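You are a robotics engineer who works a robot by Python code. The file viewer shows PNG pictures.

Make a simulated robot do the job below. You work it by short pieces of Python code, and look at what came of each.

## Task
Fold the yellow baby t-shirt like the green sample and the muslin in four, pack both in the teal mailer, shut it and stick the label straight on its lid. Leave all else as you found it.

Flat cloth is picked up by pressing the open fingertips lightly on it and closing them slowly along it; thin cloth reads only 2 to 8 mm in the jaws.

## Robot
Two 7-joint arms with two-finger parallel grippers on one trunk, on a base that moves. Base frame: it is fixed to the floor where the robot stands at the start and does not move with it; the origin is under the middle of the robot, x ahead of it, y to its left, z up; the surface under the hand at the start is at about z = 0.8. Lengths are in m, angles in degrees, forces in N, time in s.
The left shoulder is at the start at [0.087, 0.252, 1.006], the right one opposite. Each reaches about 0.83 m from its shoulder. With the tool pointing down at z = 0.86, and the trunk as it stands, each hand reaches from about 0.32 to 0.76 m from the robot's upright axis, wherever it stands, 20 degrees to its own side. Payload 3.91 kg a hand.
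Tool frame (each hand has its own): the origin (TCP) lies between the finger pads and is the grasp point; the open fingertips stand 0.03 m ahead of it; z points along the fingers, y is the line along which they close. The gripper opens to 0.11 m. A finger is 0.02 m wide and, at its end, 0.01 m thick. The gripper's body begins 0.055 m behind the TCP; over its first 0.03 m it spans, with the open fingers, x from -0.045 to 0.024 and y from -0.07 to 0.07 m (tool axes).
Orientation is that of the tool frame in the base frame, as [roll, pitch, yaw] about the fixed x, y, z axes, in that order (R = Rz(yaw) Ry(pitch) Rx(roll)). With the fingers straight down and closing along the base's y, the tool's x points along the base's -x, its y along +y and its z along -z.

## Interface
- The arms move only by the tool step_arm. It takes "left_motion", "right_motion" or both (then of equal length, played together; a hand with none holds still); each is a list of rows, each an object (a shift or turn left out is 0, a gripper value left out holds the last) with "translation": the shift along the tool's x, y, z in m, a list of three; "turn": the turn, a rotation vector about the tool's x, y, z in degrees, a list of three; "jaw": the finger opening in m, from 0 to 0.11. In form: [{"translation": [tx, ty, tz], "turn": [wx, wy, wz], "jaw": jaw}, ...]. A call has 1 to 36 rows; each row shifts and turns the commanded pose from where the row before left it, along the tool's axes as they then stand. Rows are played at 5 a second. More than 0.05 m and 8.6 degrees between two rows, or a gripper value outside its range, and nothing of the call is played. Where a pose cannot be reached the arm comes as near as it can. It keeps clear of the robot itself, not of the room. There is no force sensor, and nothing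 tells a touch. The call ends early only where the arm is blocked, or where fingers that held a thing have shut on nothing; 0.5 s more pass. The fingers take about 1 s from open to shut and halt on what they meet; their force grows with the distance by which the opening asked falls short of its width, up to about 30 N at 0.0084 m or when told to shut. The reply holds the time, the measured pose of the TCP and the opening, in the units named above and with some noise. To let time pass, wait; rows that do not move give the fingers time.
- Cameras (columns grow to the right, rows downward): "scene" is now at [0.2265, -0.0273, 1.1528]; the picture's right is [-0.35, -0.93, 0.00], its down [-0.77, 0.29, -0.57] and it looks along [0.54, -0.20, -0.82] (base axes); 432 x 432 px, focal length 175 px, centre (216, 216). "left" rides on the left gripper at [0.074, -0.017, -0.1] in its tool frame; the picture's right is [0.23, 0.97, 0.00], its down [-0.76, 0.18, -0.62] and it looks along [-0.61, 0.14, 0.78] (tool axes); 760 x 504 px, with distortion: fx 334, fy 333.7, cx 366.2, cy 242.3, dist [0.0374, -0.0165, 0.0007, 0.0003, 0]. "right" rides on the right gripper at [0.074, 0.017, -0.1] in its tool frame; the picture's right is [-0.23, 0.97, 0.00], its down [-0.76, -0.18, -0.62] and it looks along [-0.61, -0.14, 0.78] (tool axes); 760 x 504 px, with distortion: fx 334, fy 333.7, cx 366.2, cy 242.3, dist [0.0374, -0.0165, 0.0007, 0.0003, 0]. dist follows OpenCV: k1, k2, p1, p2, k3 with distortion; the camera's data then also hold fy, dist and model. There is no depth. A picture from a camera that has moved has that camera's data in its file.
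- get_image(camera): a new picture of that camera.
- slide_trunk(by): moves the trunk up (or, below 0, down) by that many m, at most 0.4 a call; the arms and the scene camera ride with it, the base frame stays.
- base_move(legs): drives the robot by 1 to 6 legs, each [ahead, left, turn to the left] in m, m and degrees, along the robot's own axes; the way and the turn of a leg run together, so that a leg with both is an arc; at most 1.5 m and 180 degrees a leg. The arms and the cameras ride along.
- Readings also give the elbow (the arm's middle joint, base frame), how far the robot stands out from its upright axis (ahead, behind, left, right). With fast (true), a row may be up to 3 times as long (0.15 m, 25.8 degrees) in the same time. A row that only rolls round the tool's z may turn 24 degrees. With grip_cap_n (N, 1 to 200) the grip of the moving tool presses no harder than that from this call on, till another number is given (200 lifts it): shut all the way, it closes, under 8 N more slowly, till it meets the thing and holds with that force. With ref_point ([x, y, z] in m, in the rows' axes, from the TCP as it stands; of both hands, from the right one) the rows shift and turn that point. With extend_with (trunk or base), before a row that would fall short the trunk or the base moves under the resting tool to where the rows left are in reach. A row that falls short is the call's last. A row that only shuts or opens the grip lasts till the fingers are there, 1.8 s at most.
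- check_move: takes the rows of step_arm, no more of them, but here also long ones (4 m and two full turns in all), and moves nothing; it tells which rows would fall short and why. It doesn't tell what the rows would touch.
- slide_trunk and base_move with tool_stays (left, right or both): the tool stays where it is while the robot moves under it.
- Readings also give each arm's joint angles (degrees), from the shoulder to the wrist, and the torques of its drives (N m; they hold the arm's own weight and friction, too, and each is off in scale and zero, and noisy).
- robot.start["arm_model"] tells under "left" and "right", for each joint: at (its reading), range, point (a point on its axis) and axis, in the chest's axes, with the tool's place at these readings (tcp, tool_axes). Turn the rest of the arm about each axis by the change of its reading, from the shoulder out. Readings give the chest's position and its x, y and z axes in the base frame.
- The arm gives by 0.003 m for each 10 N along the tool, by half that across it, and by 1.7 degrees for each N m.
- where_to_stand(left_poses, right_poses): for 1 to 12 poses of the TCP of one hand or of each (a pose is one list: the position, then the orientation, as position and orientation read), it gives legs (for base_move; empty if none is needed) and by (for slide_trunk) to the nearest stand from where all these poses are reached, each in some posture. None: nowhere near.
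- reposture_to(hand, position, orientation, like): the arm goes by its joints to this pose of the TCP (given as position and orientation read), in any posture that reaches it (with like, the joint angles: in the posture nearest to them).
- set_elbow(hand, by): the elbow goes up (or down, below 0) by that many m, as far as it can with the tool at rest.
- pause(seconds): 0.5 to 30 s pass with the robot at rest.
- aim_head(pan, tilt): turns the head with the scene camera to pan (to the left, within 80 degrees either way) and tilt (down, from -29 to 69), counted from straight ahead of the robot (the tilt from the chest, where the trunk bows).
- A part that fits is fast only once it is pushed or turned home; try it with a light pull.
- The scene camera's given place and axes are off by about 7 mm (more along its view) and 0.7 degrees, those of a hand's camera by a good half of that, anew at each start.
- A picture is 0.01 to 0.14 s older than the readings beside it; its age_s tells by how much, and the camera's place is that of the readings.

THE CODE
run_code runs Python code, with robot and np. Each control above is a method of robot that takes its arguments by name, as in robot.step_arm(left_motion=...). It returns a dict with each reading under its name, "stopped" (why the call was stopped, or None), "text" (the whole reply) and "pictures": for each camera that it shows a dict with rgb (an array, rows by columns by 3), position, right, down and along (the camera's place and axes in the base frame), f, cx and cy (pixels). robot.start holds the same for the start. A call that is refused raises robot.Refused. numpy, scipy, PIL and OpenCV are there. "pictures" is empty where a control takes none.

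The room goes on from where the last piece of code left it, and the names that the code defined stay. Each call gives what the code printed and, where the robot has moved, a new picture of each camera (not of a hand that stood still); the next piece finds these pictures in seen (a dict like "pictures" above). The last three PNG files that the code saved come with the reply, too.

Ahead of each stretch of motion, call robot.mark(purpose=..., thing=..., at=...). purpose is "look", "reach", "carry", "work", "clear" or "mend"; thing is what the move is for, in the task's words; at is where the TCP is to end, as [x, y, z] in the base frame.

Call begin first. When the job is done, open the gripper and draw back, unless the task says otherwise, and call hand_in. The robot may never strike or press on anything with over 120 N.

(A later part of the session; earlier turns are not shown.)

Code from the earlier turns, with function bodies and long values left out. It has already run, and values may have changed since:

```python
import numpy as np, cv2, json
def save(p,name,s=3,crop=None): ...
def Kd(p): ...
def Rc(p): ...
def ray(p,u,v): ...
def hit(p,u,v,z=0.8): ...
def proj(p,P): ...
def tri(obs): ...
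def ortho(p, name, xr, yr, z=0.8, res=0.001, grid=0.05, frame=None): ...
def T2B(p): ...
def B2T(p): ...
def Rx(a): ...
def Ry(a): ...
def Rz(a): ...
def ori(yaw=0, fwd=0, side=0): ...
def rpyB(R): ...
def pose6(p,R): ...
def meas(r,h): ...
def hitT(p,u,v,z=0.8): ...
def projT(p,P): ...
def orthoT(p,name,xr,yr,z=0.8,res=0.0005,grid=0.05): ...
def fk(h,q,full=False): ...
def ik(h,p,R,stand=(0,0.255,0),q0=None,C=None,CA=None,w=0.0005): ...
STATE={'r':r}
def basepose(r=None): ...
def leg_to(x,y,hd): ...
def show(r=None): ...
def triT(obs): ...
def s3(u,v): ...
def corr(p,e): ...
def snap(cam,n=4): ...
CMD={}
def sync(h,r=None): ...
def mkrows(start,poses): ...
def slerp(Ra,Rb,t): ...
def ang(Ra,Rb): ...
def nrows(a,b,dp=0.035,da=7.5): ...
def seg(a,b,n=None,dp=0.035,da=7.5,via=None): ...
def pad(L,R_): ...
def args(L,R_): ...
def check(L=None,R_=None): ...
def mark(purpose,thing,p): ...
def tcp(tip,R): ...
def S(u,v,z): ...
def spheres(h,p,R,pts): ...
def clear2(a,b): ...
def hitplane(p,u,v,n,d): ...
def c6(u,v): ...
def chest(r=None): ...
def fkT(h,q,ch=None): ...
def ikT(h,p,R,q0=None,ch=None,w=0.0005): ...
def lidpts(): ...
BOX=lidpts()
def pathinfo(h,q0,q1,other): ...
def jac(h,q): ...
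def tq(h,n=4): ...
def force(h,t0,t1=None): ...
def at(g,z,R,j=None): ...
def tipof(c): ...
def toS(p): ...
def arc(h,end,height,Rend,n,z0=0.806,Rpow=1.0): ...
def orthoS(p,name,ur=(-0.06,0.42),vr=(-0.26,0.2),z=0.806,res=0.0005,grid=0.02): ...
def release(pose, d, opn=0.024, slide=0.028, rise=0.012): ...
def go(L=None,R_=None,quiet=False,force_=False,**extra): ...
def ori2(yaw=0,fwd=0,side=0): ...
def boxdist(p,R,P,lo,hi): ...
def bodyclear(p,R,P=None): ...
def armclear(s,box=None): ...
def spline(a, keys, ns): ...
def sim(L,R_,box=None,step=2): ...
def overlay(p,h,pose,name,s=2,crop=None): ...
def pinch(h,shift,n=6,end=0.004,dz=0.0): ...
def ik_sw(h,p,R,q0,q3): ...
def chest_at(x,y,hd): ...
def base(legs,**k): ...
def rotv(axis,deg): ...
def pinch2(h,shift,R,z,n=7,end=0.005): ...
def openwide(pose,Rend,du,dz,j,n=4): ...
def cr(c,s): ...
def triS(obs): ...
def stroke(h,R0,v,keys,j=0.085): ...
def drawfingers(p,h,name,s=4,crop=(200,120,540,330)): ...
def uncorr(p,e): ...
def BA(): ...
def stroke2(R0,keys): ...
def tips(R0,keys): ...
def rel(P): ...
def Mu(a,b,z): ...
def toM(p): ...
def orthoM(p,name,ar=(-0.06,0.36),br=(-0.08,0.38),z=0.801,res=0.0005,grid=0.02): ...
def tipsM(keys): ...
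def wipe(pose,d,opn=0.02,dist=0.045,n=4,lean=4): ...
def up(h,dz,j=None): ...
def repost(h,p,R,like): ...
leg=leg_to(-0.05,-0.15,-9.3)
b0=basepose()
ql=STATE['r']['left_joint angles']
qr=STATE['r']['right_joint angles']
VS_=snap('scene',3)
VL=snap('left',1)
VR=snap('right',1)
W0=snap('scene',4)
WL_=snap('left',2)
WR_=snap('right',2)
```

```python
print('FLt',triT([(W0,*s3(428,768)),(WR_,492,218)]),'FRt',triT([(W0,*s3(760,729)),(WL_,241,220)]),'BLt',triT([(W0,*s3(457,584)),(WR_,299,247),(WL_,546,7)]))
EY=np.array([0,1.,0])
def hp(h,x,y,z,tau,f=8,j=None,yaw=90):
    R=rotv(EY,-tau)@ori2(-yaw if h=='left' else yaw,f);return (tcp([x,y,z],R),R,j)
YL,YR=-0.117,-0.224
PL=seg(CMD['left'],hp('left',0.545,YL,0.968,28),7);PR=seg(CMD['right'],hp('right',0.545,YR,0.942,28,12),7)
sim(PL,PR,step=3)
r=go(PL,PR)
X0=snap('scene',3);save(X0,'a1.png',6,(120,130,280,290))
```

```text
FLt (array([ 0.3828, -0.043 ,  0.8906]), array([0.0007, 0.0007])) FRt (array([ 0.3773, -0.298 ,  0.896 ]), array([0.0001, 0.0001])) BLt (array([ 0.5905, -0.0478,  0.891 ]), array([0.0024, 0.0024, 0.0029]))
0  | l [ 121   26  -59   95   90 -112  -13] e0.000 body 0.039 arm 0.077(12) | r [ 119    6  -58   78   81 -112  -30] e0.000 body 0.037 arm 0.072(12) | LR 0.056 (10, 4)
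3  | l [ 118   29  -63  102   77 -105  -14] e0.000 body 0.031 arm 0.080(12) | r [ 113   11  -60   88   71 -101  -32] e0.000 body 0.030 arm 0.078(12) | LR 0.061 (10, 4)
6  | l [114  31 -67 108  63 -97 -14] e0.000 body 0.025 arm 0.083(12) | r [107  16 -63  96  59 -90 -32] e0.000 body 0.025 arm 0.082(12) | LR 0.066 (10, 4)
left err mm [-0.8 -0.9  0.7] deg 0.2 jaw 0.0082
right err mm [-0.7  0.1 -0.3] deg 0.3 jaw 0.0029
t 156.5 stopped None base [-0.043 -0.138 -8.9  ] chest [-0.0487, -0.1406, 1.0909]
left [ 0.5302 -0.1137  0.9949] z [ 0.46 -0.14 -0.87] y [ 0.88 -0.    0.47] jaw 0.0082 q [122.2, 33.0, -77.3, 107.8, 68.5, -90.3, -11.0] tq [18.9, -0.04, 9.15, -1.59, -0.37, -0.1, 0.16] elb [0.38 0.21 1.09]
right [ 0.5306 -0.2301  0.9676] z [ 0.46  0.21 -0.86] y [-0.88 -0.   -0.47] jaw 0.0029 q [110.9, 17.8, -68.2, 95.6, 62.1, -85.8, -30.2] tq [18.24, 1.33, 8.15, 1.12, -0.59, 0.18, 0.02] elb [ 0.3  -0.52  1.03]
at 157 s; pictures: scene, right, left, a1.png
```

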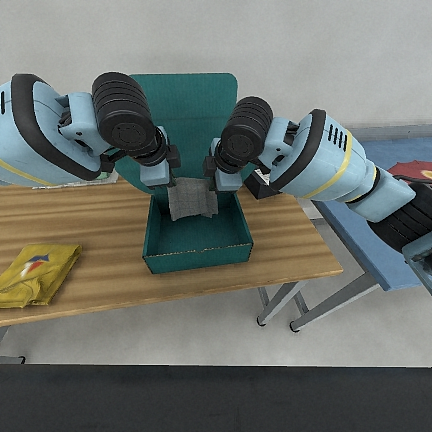

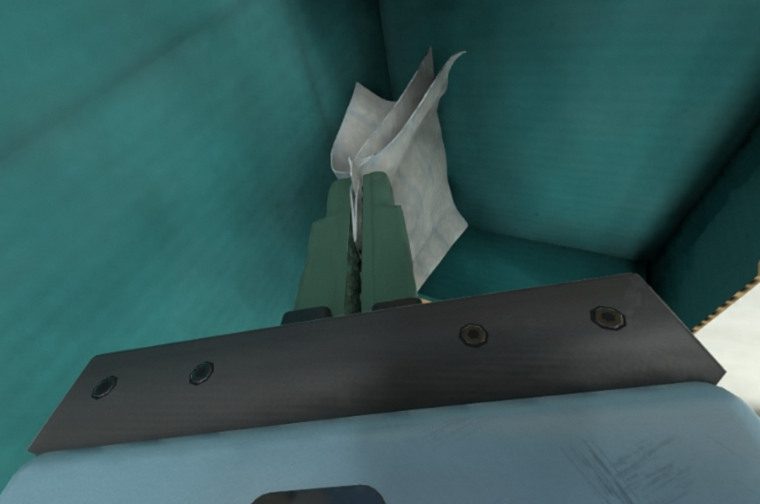

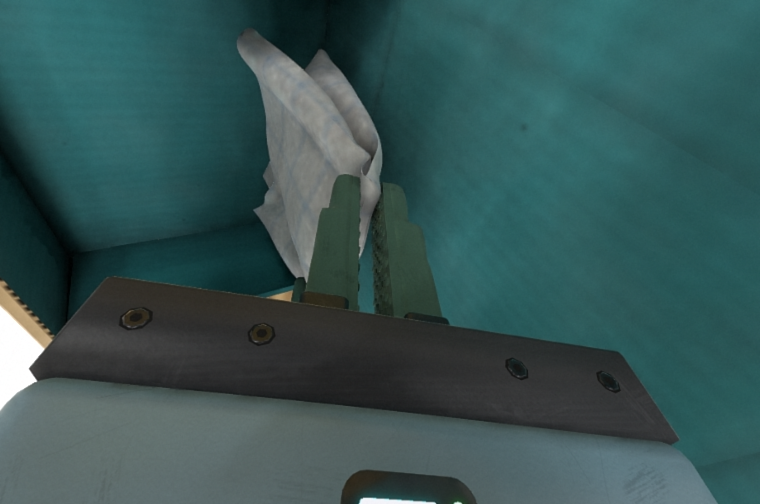

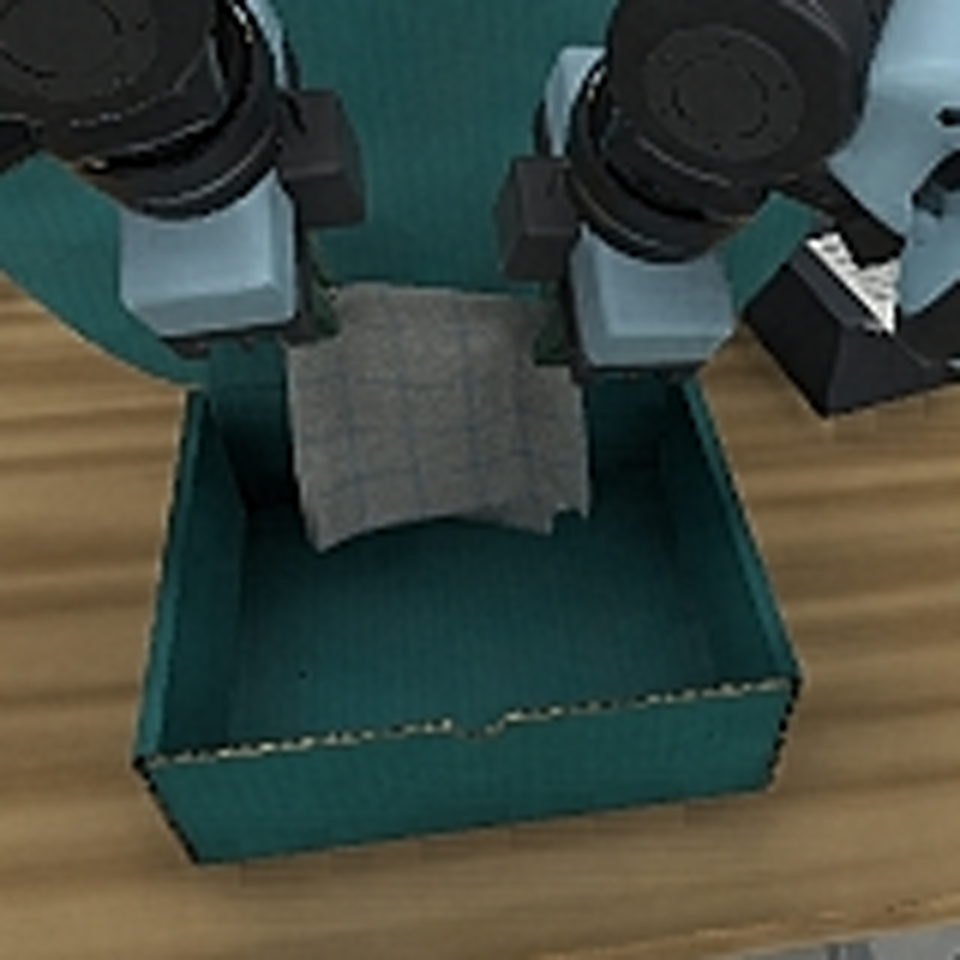

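```python
print(BOX)
ps=snap('scene',4); save(ps,'s.png',2)
pl=snap('left',3); save(pl,'l.png',1.3)
pr=snap('right',3); save(pr,'r.png',1.3)
```

```text
(array([[ 0.594     , -0.047     ,  0.89      ],
       [ 0.594     , -0.05551724,  0.89      ],
       [ 0.594     , -0.06403448,  0.89      ],
       ...,
       [ 0.595     , -0.059     ,  0.888     ],
       [ 0.381     , -0.049     ,  0.888     ],
       [ 0.595     , -0.049     ,  0.888     ]], shape=(1158, 3)), array([0., 0., 0., ..., 0., 0., 0.], shape=(1158,)))
at 158 s; pictures: s.png, l.png, r.png
```

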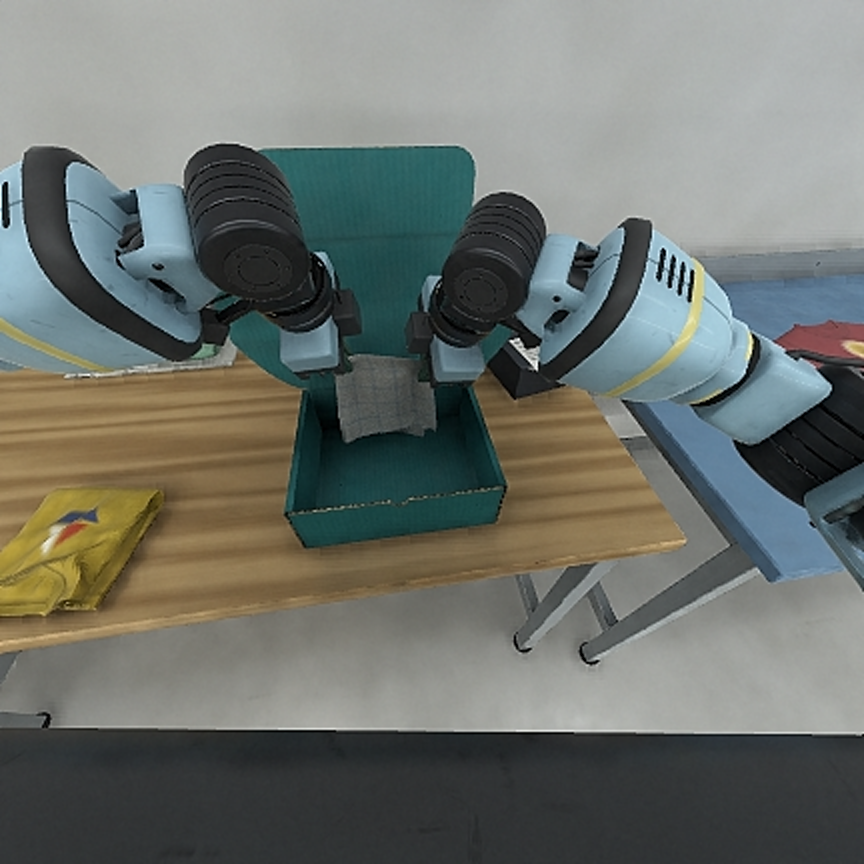

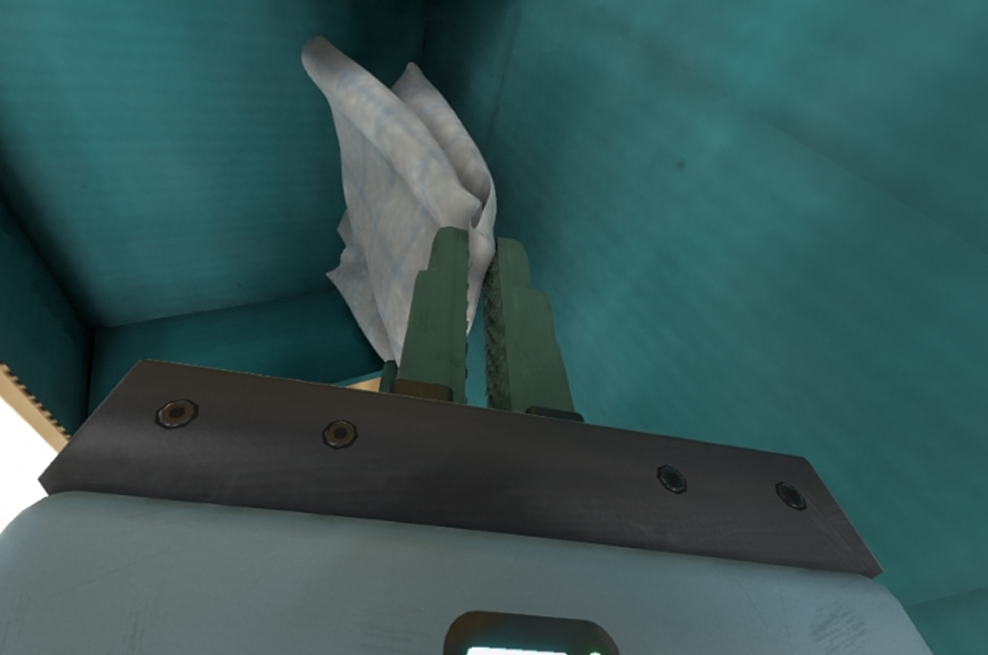

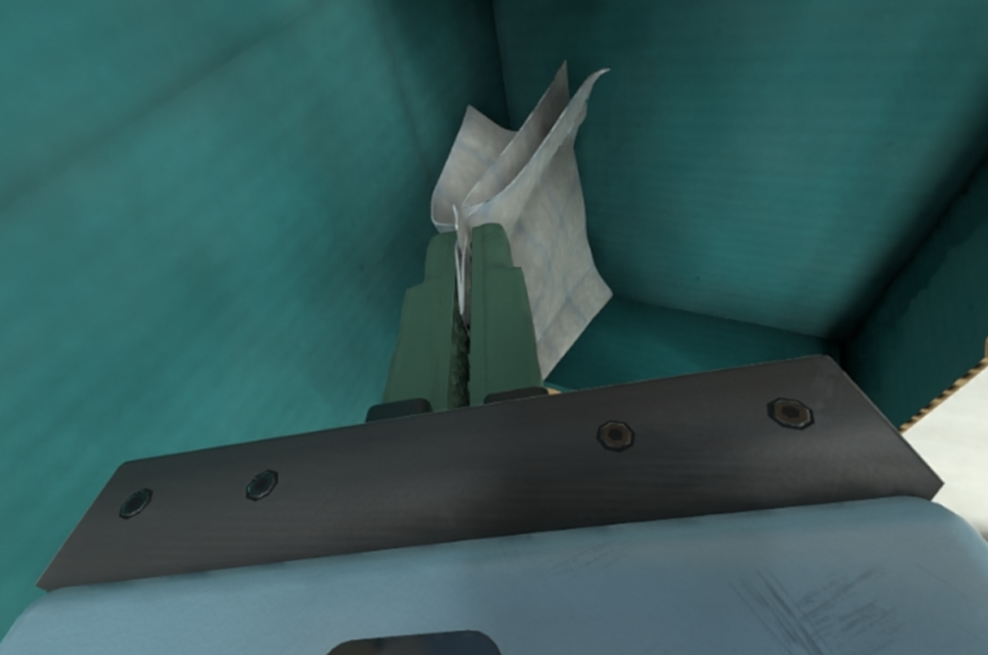

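```python
save(ps,'s.png',8,(150,160,240,240))
print(triT([(ps,173,221.5),(pl,243,29)]))
print(triT([(ps,218,215),(pr,468,53)]))
print(triT([(ps,211.5,218),(pr,435,47)]))
for x in (0.585,0.57,0.55): print(hitplane(pl,317,48,[1,0,0],x), hitplane(pr,361,81,[1,0,0],x))
def both(keys,ns):
    L=spline(CMD['left'],[hp('left',k[0],YL,k[1],k[4]) for k in keys],ns)
    R_=spline(CMD['right'],[hp('right',k[2],YR,k[3],k[4],12) for k in keys],ns)
    return L,R_
keys=[(0.540,0.945,0.541,0.920,26),(0.515,0.930,0.518,0.906,22),(0.485,0.905,0.492,0.884,18)]
L,R_=both(keys,[3,3,3]);sim(L,R_);check(L,R_)
```

```text
(array([ 0.523 , -0.1002,  0.8359]), array([0.0004, 0.0004]))
(array([ 0.5259, -0.238 ,  0.8433]), array([0.0017, 0.0017]))
(array([ 0.5602, -0.2214,  0.7948]), array([0.0025, 0.0025]))
[ 0.585      -0.12104609  0.79780934] [ 0.585      -0.2300709   0.85911867]
[ 0.57       -0.10789345  0.83393929] [ 0.57       -0.24263592  0.88283564]
[ 0.55       -0.09035661  0.88211254] [ 0.55       -0.25938928  0.91445826]
0  | l [121  33 -78 108  68 -90 -11] e0.000 body 0.024 arm 0.082(12) | r [110  18 -68  95  62 -86 -30] e0.000 body 0.024 arm 0.081(12) | LR 0.066 (10, 4)
2  | l [120  33 -78 108  68 -89 -10] e0.000 body 0.027 arm 0.084(12) | r [109  18 -69  95  62 -85 -30] e0.000 body 0.025 arm 0.082(12) | LR 0.066 (10, 4)
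4  | l [119  34 -78 110  70 -90  -9] e0.000 body 0.037 arm 0.092(12) | r [108  18 -69  97  64 -87 -29] e0.000 body 0.034 arm 0.089(12) | LR 0.066 (10, 4)
6  | l [118  34 -78 112  72 -91  -7] e0.000 body 0.052 arm 0.105(12) | r [107  19 -69  99  65 -88 -27] e0.000 body 0.047 arm 0.095(13) | LR 0.066 (10, 4)
8  | l [116  34 -79 114  72 -90  -4] e0.000 body 0.068 arm 0.107(13) | r [106  20 -70 101  66 -89 -26] e0.000 body 0.053 arm 0.082(13) | LR 0.066 (10, 4)
CHECK: every row is in reach
at 158 s; pictures: scene, s.png
```

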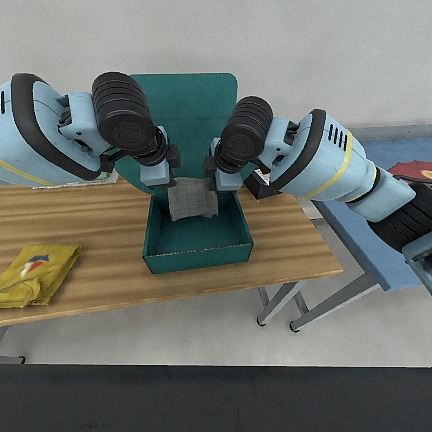

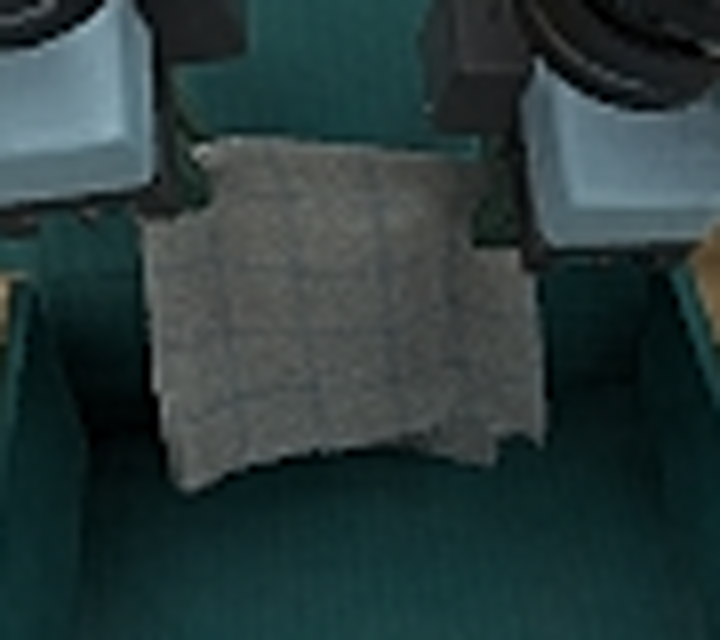

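```python
keys=[(0.562,0.958,0.562,0.932,32),(0.568,0.934,0.568,0.908,33)]
L,R_=both(keys,[3,3]);sim(L,R_)
mark('carry','muslin',L[-1][0])
go(L,R_)
ps=snap('scene',4); save(ps,'s.png',8,(150,160,240,240))
pl=snap('left',3); pr=snap('right',3)
```

```text
0  | l [122  33 -78 108  67 -89 -11] e0.000 body 0.021 arm 0.080(12) | r [111  18 -69  95  61 -85 -30] e0.000 body 0.021 arm 0.079(12) | LR 0.066 (10, 4)
2  | l [121  33 -79 108  63 -87 -11] e0.000 body 0.016 arm 0.076(12) | r [110  18 -69  95  58 -82 -31] e0.000 body 0.015 arm 0.075(12) | LR 0.066 (10, 4)
4  | l [120  34 -80 108  61 -86 -11] e0.000 body 0.012 arm 0.073(12) | r [108  18 -70  94  56 -80 -31] e0.000 body 0.011 arm 0.072(12) | LR 0.066 (10, 4)
5  | l [119  34 -81 108  59 -85 -11] e0.000 body 0.011 arm 0.072(12) | r [107  18 -71  94  55 -79 -31] e0.000 body 0.011 arm 0.071(12) | LR 0.066 (10, 4)
left err mm [ 0.4 -1.3  0.6] deg 0.3 jaw 0.0082
right err mm [-0.3 -0.6 -0.1] deg 0.3 jaw 0.0029
t 159.1 stopped None base [-0.043 -0.138 -8.9  ] chest [-0.0487, -0.1408, 1.0909]
left [ 0.5522 -0.1141  0.9595] z [ 0.54 -0.14 -0.83] y [ 0.84 -0.    0.54] jaw 0.0082 q [118.5, 33.4, -80.4, 107.4, 59.3, -85.5, -10.9] tq [18.67, 0.15, 9.14, -1.19, -0.58, -0.11, 0.2] elb [0.38 0.21 1.07]
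right [ 0.5517 -0.2309  0.9325] z [ 0.53  0.21 -0.82] y [-0.84 -0.   -0.54] jaw 0.0029 q [107.3, 18.0, -70.7, 94.4, 54.5, -79.3, -31.1] tq [18.56, 0.04, 8.15, 1.23, -0.6, 0.21, -0.08] elb [ 0.29 -0.52  1.01]
at 160 s; pictures: scene, right, left, s.png
```

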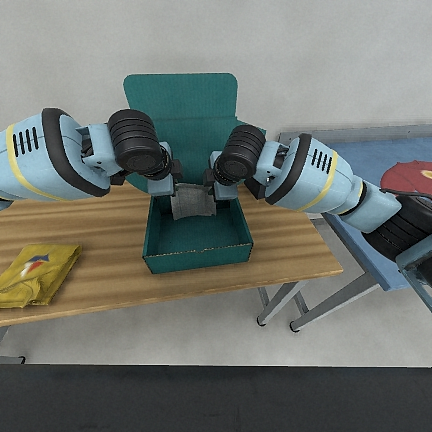

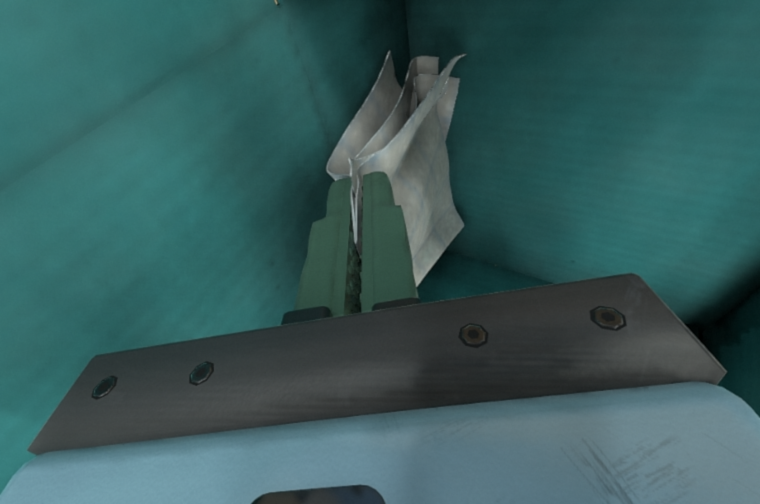

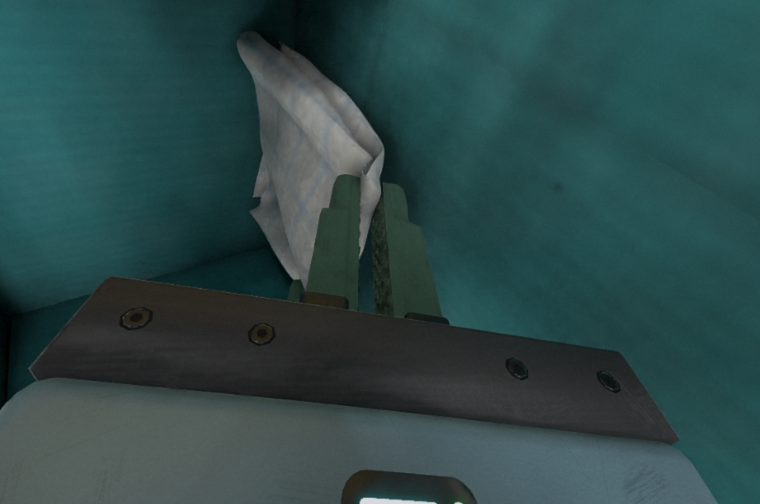

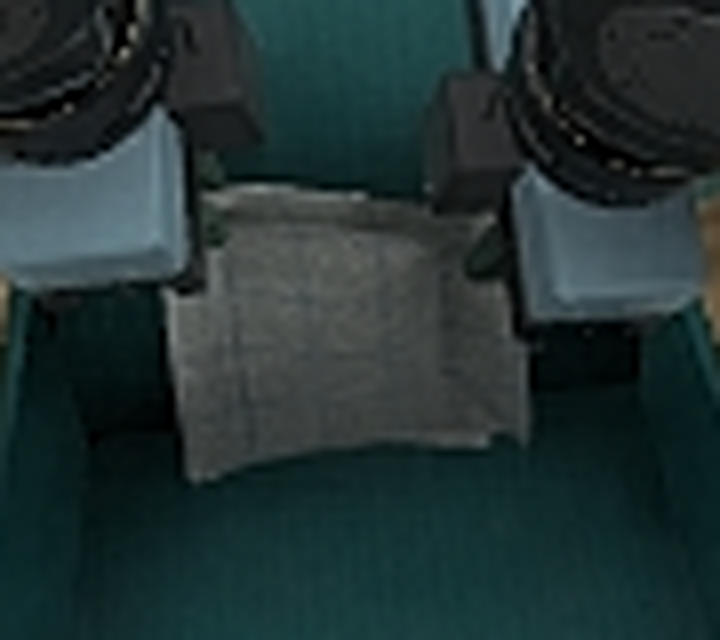

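```python
print(triT([(ps,150+195/8,160+481/8),(pl,240,42)]))
print(triT([(ps,150+528/8,160+443/8),(pr,465,55)]))
print(hitT(pl,240,42,0.804),hitT(pr,465,55,0.804),hitT(pr,437,57,0.804),hitT(pr,389,51,0.804),hitT(pl,281,44,0.804))
save(pl,'l.png',3,(180,0,480,280));save(pr,'r.png',3,(260,0,560,280))
keys=[(0.545,0.934,0.546,0.909,29),(0.515,0.930,0.518,0.905,23),(0.488,0.912,0.495,0.890,18)]
L,R_=both(keys,[3,3,3]);sim(L,R_);check(L,R_)
```

```text
(array([ 0.5519, -0.1011,  0.8112]), array([0.0014, 0.0014]))
(array([ 0.5588, -0.237 ,  0.8068]), array([0.0021, 0.0021]))
[ 0.55496219 -0.10492847  0.804     ] [ 0.56162336 -0.23396602  0.804     ] [ 0.57767741 -0.23282483  0.804     ] [ 0.60804808 -0.23595761  0.804     ] [ 0.57979062 -0.10510039  0.804     ]
0  | l [118  34 -80 108  61 -86 -10] e0.000 body 0.016 arm 0.076(12) | r [107  18 -70  95  56 -80 -30] e0.000 body 0.015 arm 0.075(12) | LR 0.066 (10, 4)
2  | l [119  34 -79 110  63 -88  -9] e0.000 body 0.027 arm 0.086(12) | r [108  18 -70  97  58 -83 -29] e0.000 body 0.025 arm 0.084(12) | LR 0.066 (10, 4)
4  | l [119  34 -78 111  68 -90  -8] e0.000 body 0.040 arm 0.096(12) | r [108  19 -69  98  62 -86 -28] e0.000 body 0.037 arm 0.093(12) | LR 0.066 (10, 4)
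6  | l [118  34 -78 112  71 -91  -7] e0.000 body 0.053 arm 0.106(12) | r [107  19 -69  99  65 -88 -27] e0.000 body 0.048 arm 0.095(13) | LR 0.066 (10, 4)
8  | l [117  34 -78 114  73 -91  -5] e0.000 body 0.064 arm 0.114(13) | r [106  19 -69 100  67 -89 -26] e0.000 body 0.057 arm 0.088(13) | LR 0.066 (10, 4)
CHECK: every row is in reach
at 160 s; pictures: scene, l.png, r.png
```

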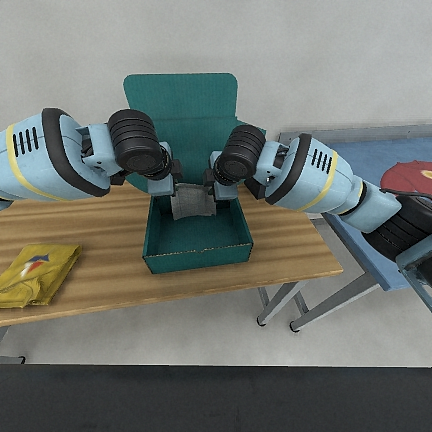

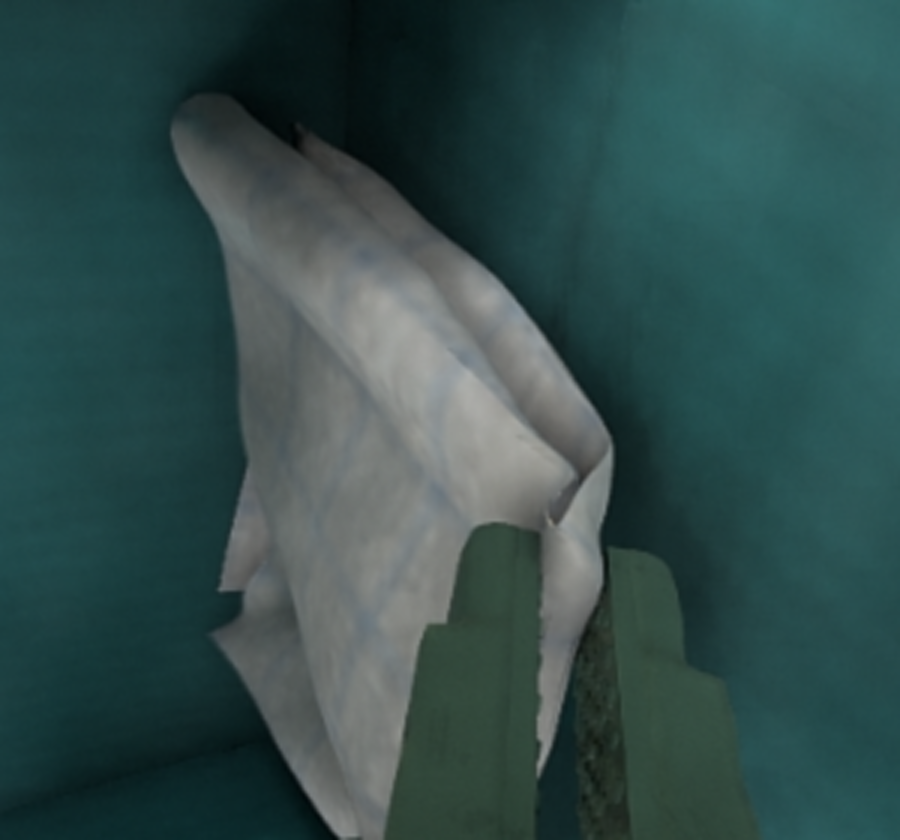

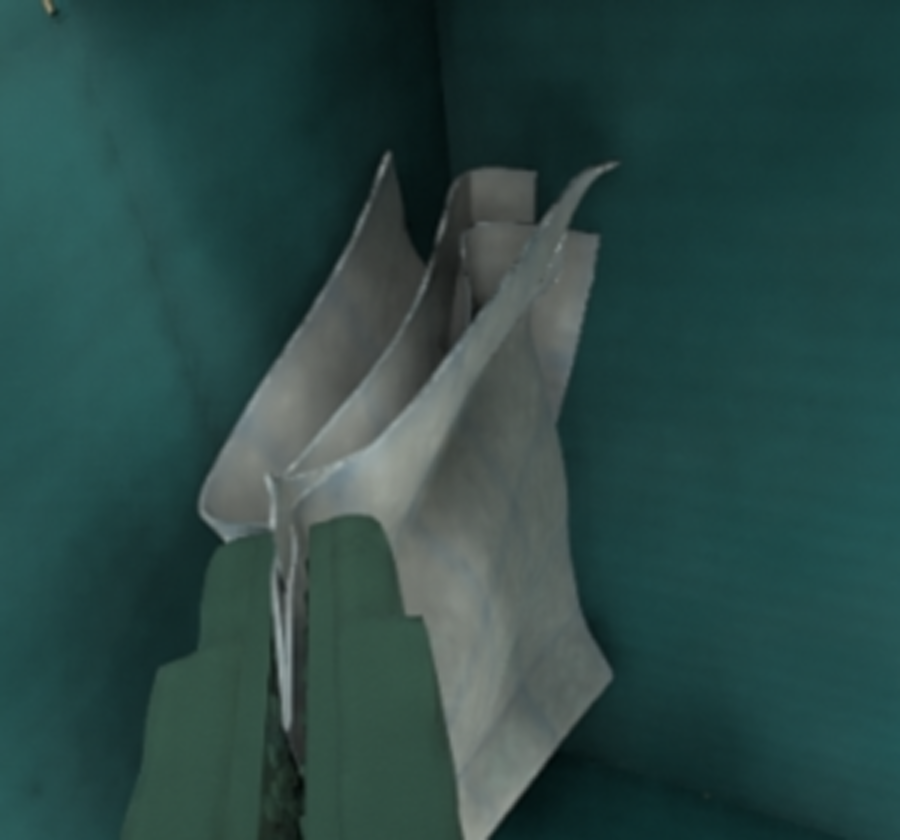

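```python
keys=[(0.556,0.938,0.557,0.925,31),(0.520,0.934,0.522,0.921,24),(0.492,0.915,0.497,0.897,19)]
L,R_=both(keys,[2,4,4]);sim(L,R_,step=3)
mark('carry','muslin',L[-1][0])
go(L,R_)
ps=snap('scene',4); save(ps,'s.png',8,(150,160,240,260))
pl=snap('left',3); pr=snap('right',3)
save(pl,'l.png',3,(180,0,480,280));save(pr,'r.png',3,(260,0,560,280))
```

```text
0  | l [119  34 -80 108  60 -86 -10] e0.000 body 0.015 arm 0.076(12) | r [108  18 -70  95  56 -81 -31] e0.000 body 0.014 arm 0.074(12) | LR 0.065 (10, 4)
3  | l [119  34 -79 110  66 -89  -9] e0.000 body 0.031 arm 0.089(12) | r [109  18 -69  97  61 -86 -29] e0.000 body 0.029 arm 0.086(12) | LR 0.064 (10, 4)
6  | l [118  34 -78 112  70 -91  -7] e0.000 body 0.049 arm 0.103(12) | r [108  19 -68  99  65 -88 -27] e0.000 body 0.046 arm 0.100(12) | LR 0.065 (10, 4)
9  | l [117  34 -78 114  72 -91  -5] e0.000 body 0.062 arm 0.114(12) | r [107  19 -69 100  66 -89 -26] e0.000 body 0.057 arm 0.094(13) | LR 0.065 (10, 4)
left err mm [ 0.4 -0.8  0.5] deg 0.2 jaw 0.0082
right err mm [-0.2 -0.4  0.1] deg 0.3 jaw 0.0029
t 162.3 stopped None base [-0.043 -0.138 -8.9  ] chest [-0.0486, -0.1407, 1.0908]
left [ 0.4827 -0.1136  0.9436] z [ 0.32 -0.14 -0.94] y [0.95 0.   0.32] jaw 0.0082 q [117.0, 34.2, -77.9, 113.4, 72.4, -91.0, -5.3] tq [17.45, 0.41, 8.96, -0.39, -0.28, 0.13, 0.22] elb [0.38 0.21 1.07]
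right [ 0.4873 -0.2306  0.9248] z [ 0.32  0.2  -0.93] y [-0.95 -0.   -0.32] jaw 0.0029 q [106.3, 19.1, -68.3, 100.2, 66.2, -90.0, -26.5] tq [17.72, 0.4, 8.13, 1.19, -0.27, 0.13, -0.04] elb [ 0.29 -0.53  1.01]
at 163 s; pictures: scene, right, left, s.png, l.png, r.png
```

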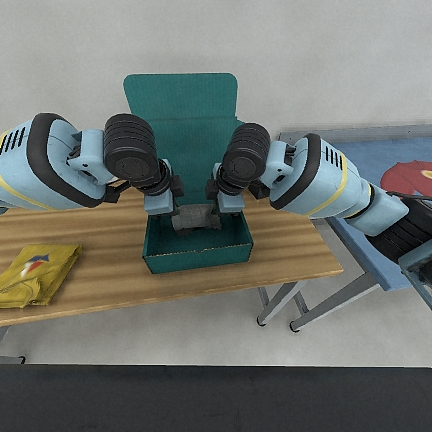

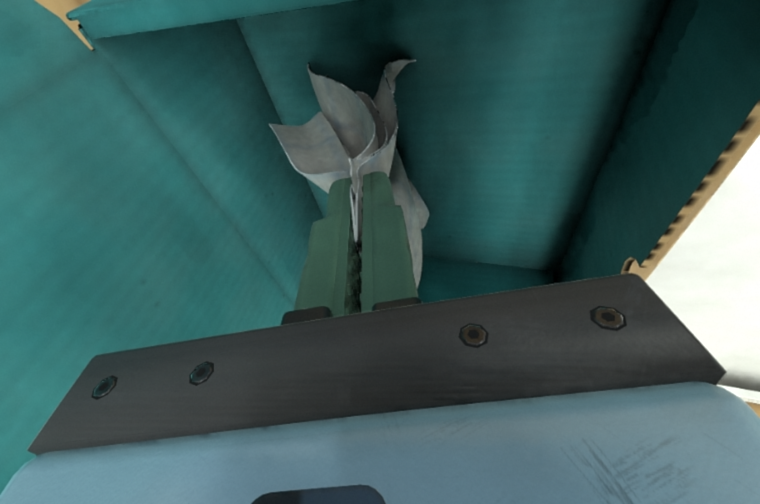

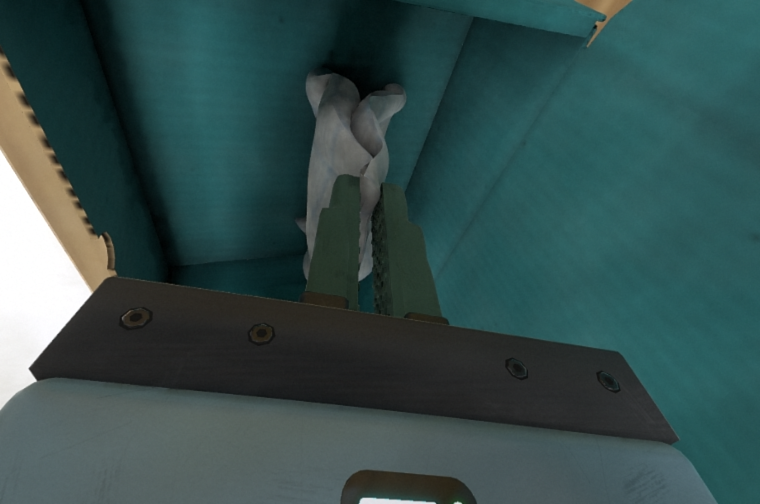

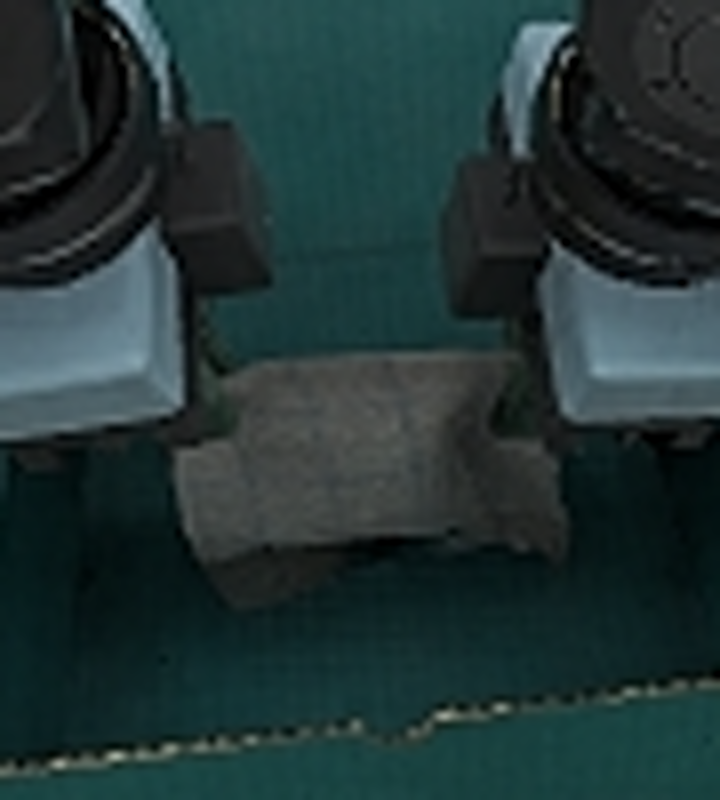

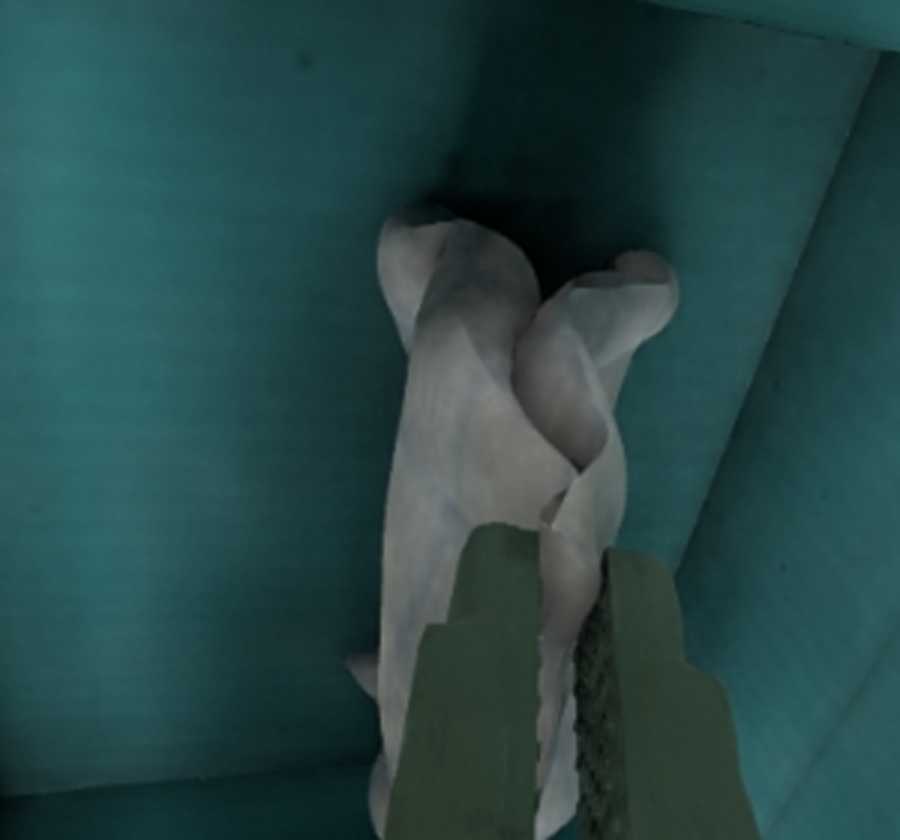

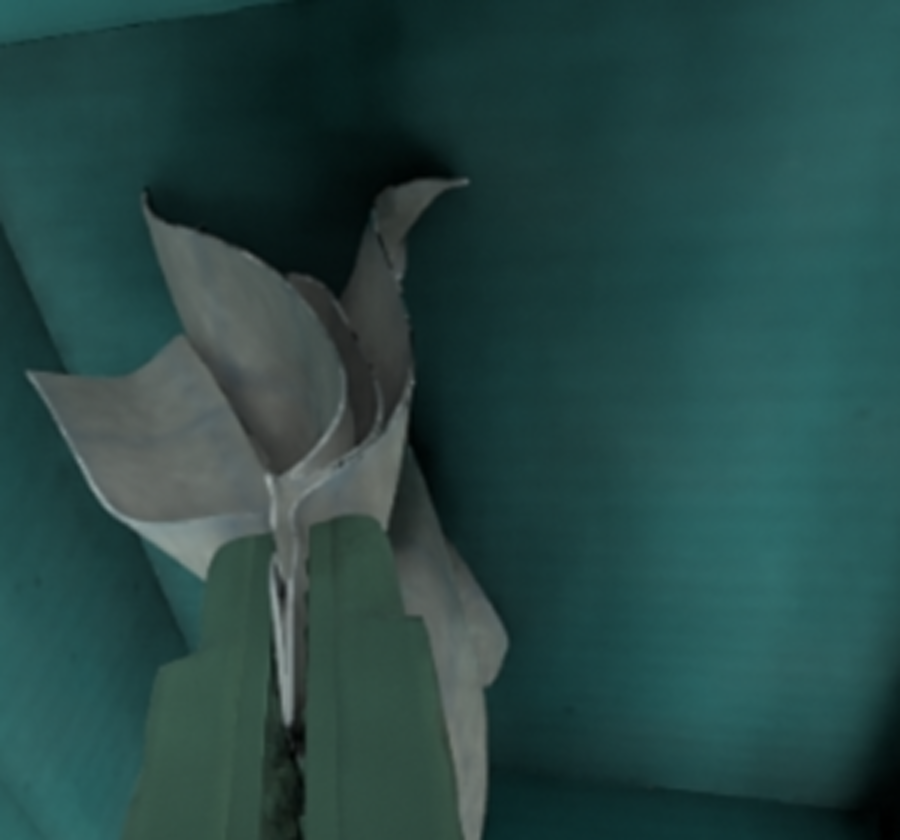

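```python
for uv in ((312,72),(328,68),(397,85)): print('L',uv,hitT(pl,*uv,0.804))
for uv in ((416,61),(387,63),(308,64),(270,124),(357,92),(429,218)): print('R',uv,hitT(pr,*uv,0.804))
for uv in ((235,608),(200,560),(560,565),(565,515),(440,535)): print('S',uv,hitT(ps,150+uv[0]/8,160+uv[1]/8,0.804))
print(triT([(ps,150+235/8,160+608/8),(pl,312,72)]),triT([(ps,150+560/8,160+565/8),(pr,416,61)]))
print(triT([(ps,150+235/8,160+608/8),(pr,429,218)]))
im=np.clip(ps['rgb'].astype(float)*1.8,0,255).astype(np.uint8);save(im,'s.png',10,(160,190,235,250))
im=np.clip(pl['rgb'].astype(float)*1.8,0,255).astype(np.uint8);save(im,'l.png',4,(260,40,460,300))
im=np.clip(pr['rgb'].astype(float)*1.8,0,255).astype(np.uint8);save(im,'r.png',4,(260,40,460,300))
```

```text
L (312, 72) [ 0.48852616 -0.1128393   0.804     ]
L (328, 68) [ 0.49826546 -0.10939084  0.804     ]
L (397, 85) [ 0.5481086  -0.11536457  0.804     ]
R (416, 61) [ 0.49099738 -0.23698754  0.804     ]
R (387, 63) [ 0.50752204 -0.23755879  0.804     ]
R (308, 64) [ 0.55678961 -0.24163342  0.804     ]
R (270, 124) [ 0.60456311 -0.2027934   0.804     ]
R (357, 92) [ 0.5297774  -0.22225889  0.804     ]
R (429, 218) [ 0.49348745 -0.10942967  0.804     ]
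S (235, 608) [ 0.48985289 -0.11483959  0.804     ]
S (200, 560) [ 0.51511874 -0.10150322  0.804     ]
S (560, 565) [ 0.49274732 -0.24124218  0.804     ]
S (565, 515) [ 0.517626   -0.24745292  0.804     ]
S (440, 535) [ 0.5144036  -0.19617889  0.804     ]
(array([ 0.4896, -0.1141,  0.803 ]), array([0.0011, 0.0011])) (array([ 0.4891, -0.24  ,  0.8097]), array([0.0007, 0.0007]))
(array([ 0.4909, -0.1141,  0.8061]), array([0.0023, 0.0023]))
at 163 s; pictures: s.png, l.png, r.png
```

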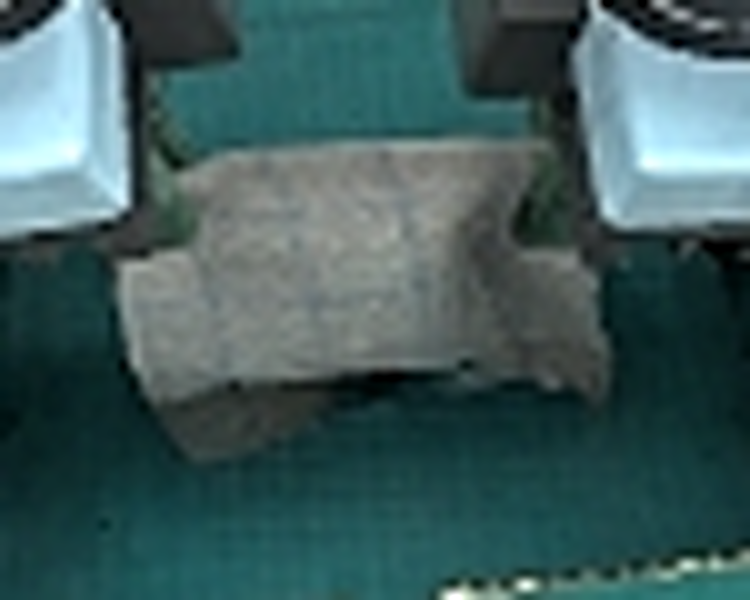

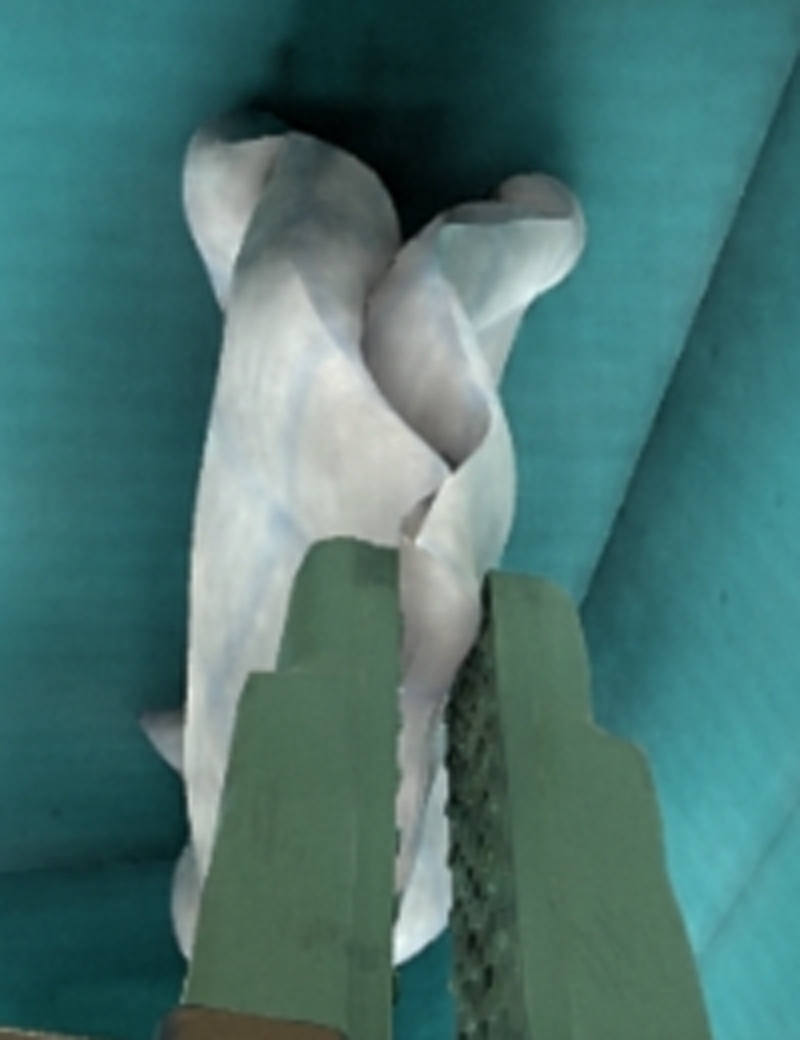

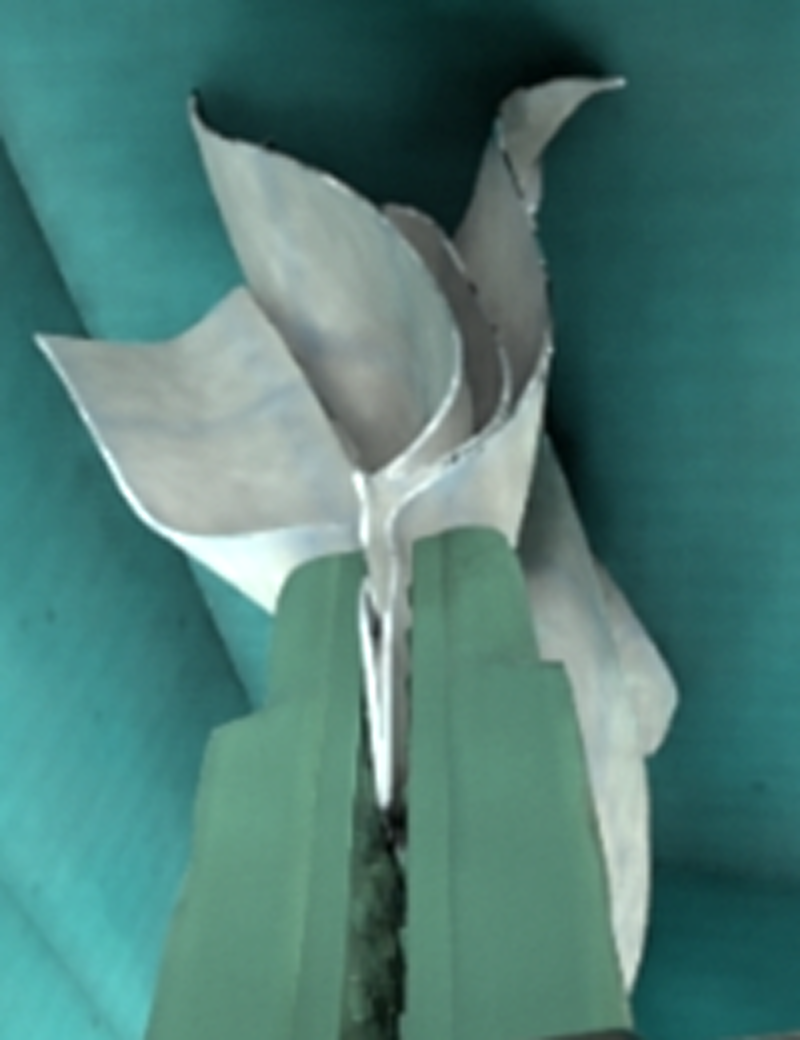

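```python
keys=[(0.480,0.975,0.482,0.953,17),(0.425,1.040,0.425,1.018,12),(0.365,1.035,0.365,1.013,9),(0.342,0.990,0.342,0.968,8)]
L,R_=both(keys,[3,3,2,3]);sim(L,R_,step=2);check(L,R_)
```

```text
0  | l [119  34 -77 113  75 -93  -6] e0.000 body 0.063 arm 0.114(12) | r [108  19 -67 100  68 -92 -26] e0.000 body 0.058 arm 0.109(12) | LR 0.065 (10, 4)
2  | l [123  33 -74 112  81 -97  -5] e0.000 body 0.071 arm 0.120(12) | r [111  18 -64 101  73 -96 -24] e0.000 body 0.068 arm 0.118(12) | LR 0.066 (10, 4)
4  | l [ 128   31  -70  112   91 -102   -2] e0.000 body 0.095 arm 0.141(12) | r [ 116   17  -61  102   81 -103  -20] e0.000 body 0.094 arm 0.140(12) | LR 0.066 (10, 4)
6  | l [ 130   31  -67  118   99 -104    7] e0.000 body 0.147 arm 0.174(17) | r [ 117   18  -58  110   88 -107  -11] e0.000 body 0.146 arm 0.189(12) | LR 0.066 (10, 4)
8  | l [ 129   31  -67  125  101 -102   15] e0.000 body 0.188 arm 0.193(17) | r [ 115   20  -58  119   91 -107   -3] e0.000 body 0.187 arm 0.212(13) | LR 0.066 (10, 4)
10  | l [ 126   31  -69  129   98 -100   17] e0.000 body 0.187 arm 0.191(20) | r [ 111   21  -61  122   88 -105   -2] e0.000 body 0.163 arm 0.184(13) | LR 0.066 (10, 4)
CHECK: every row is in reach
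at 163 s; pictures: scene
```

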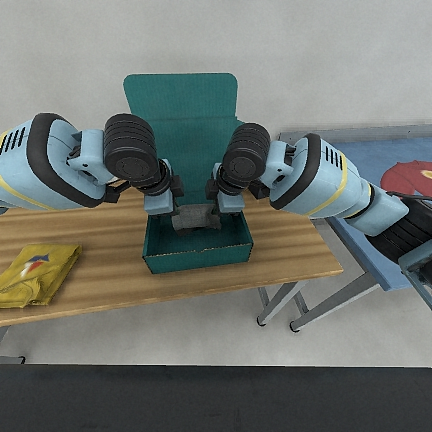

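```python
mark('mend','muslin',L[-1][0])
go(L,R_)
ps=snap('scene',4); save(ps,'s.png',2)
pl=snap('left',3); pr=snap('right',3)
save(pl,'l.png',3,(180,0,480,280));save(pr,'r.png',3,(260,0,560,280))
```

```text
left err mm [-0.6 -0.7  0.4] deg 0.3 jaw 0.0082
right err mm [-0.6 -0.7 -0.5] deg 0.3 jaw 0.0029
t 165.4 stopped None base [-0.043 -0.138 -8.9  ] chest [-0.0487, -0.1407, 1.0911]
left [ 0.3372 -0.1135  1.0198] z [ 0.14 -0.14 -0.98] y [0.99 0.   0.14] jaw 0.0082 q [129.2, 32.0, -72.6, 128.7, 99.3, -97.2, 16.4] tq [14.85, -0.51, 7.66, -2.75, -0.04, 0.08, 0.13] elb [0.38 0.2  1.13]
right [ 0.3374 -0.2309  0.9966] z [ 0.14  0.21 -0.97] y [-0.99  0.   -0.14] jaw 0.0029 q [117.4, 24.3, -67.2, 122.7, 90.8, -97.3, -2.4] tq [15.2, 0.93, 7.5, -0.82, -0.13, 0.06, -0.04] elb [ 0.28 -0.56  1.07]
at 166 s; pictures: scene, right, left, s.png, l.png, r.png
```

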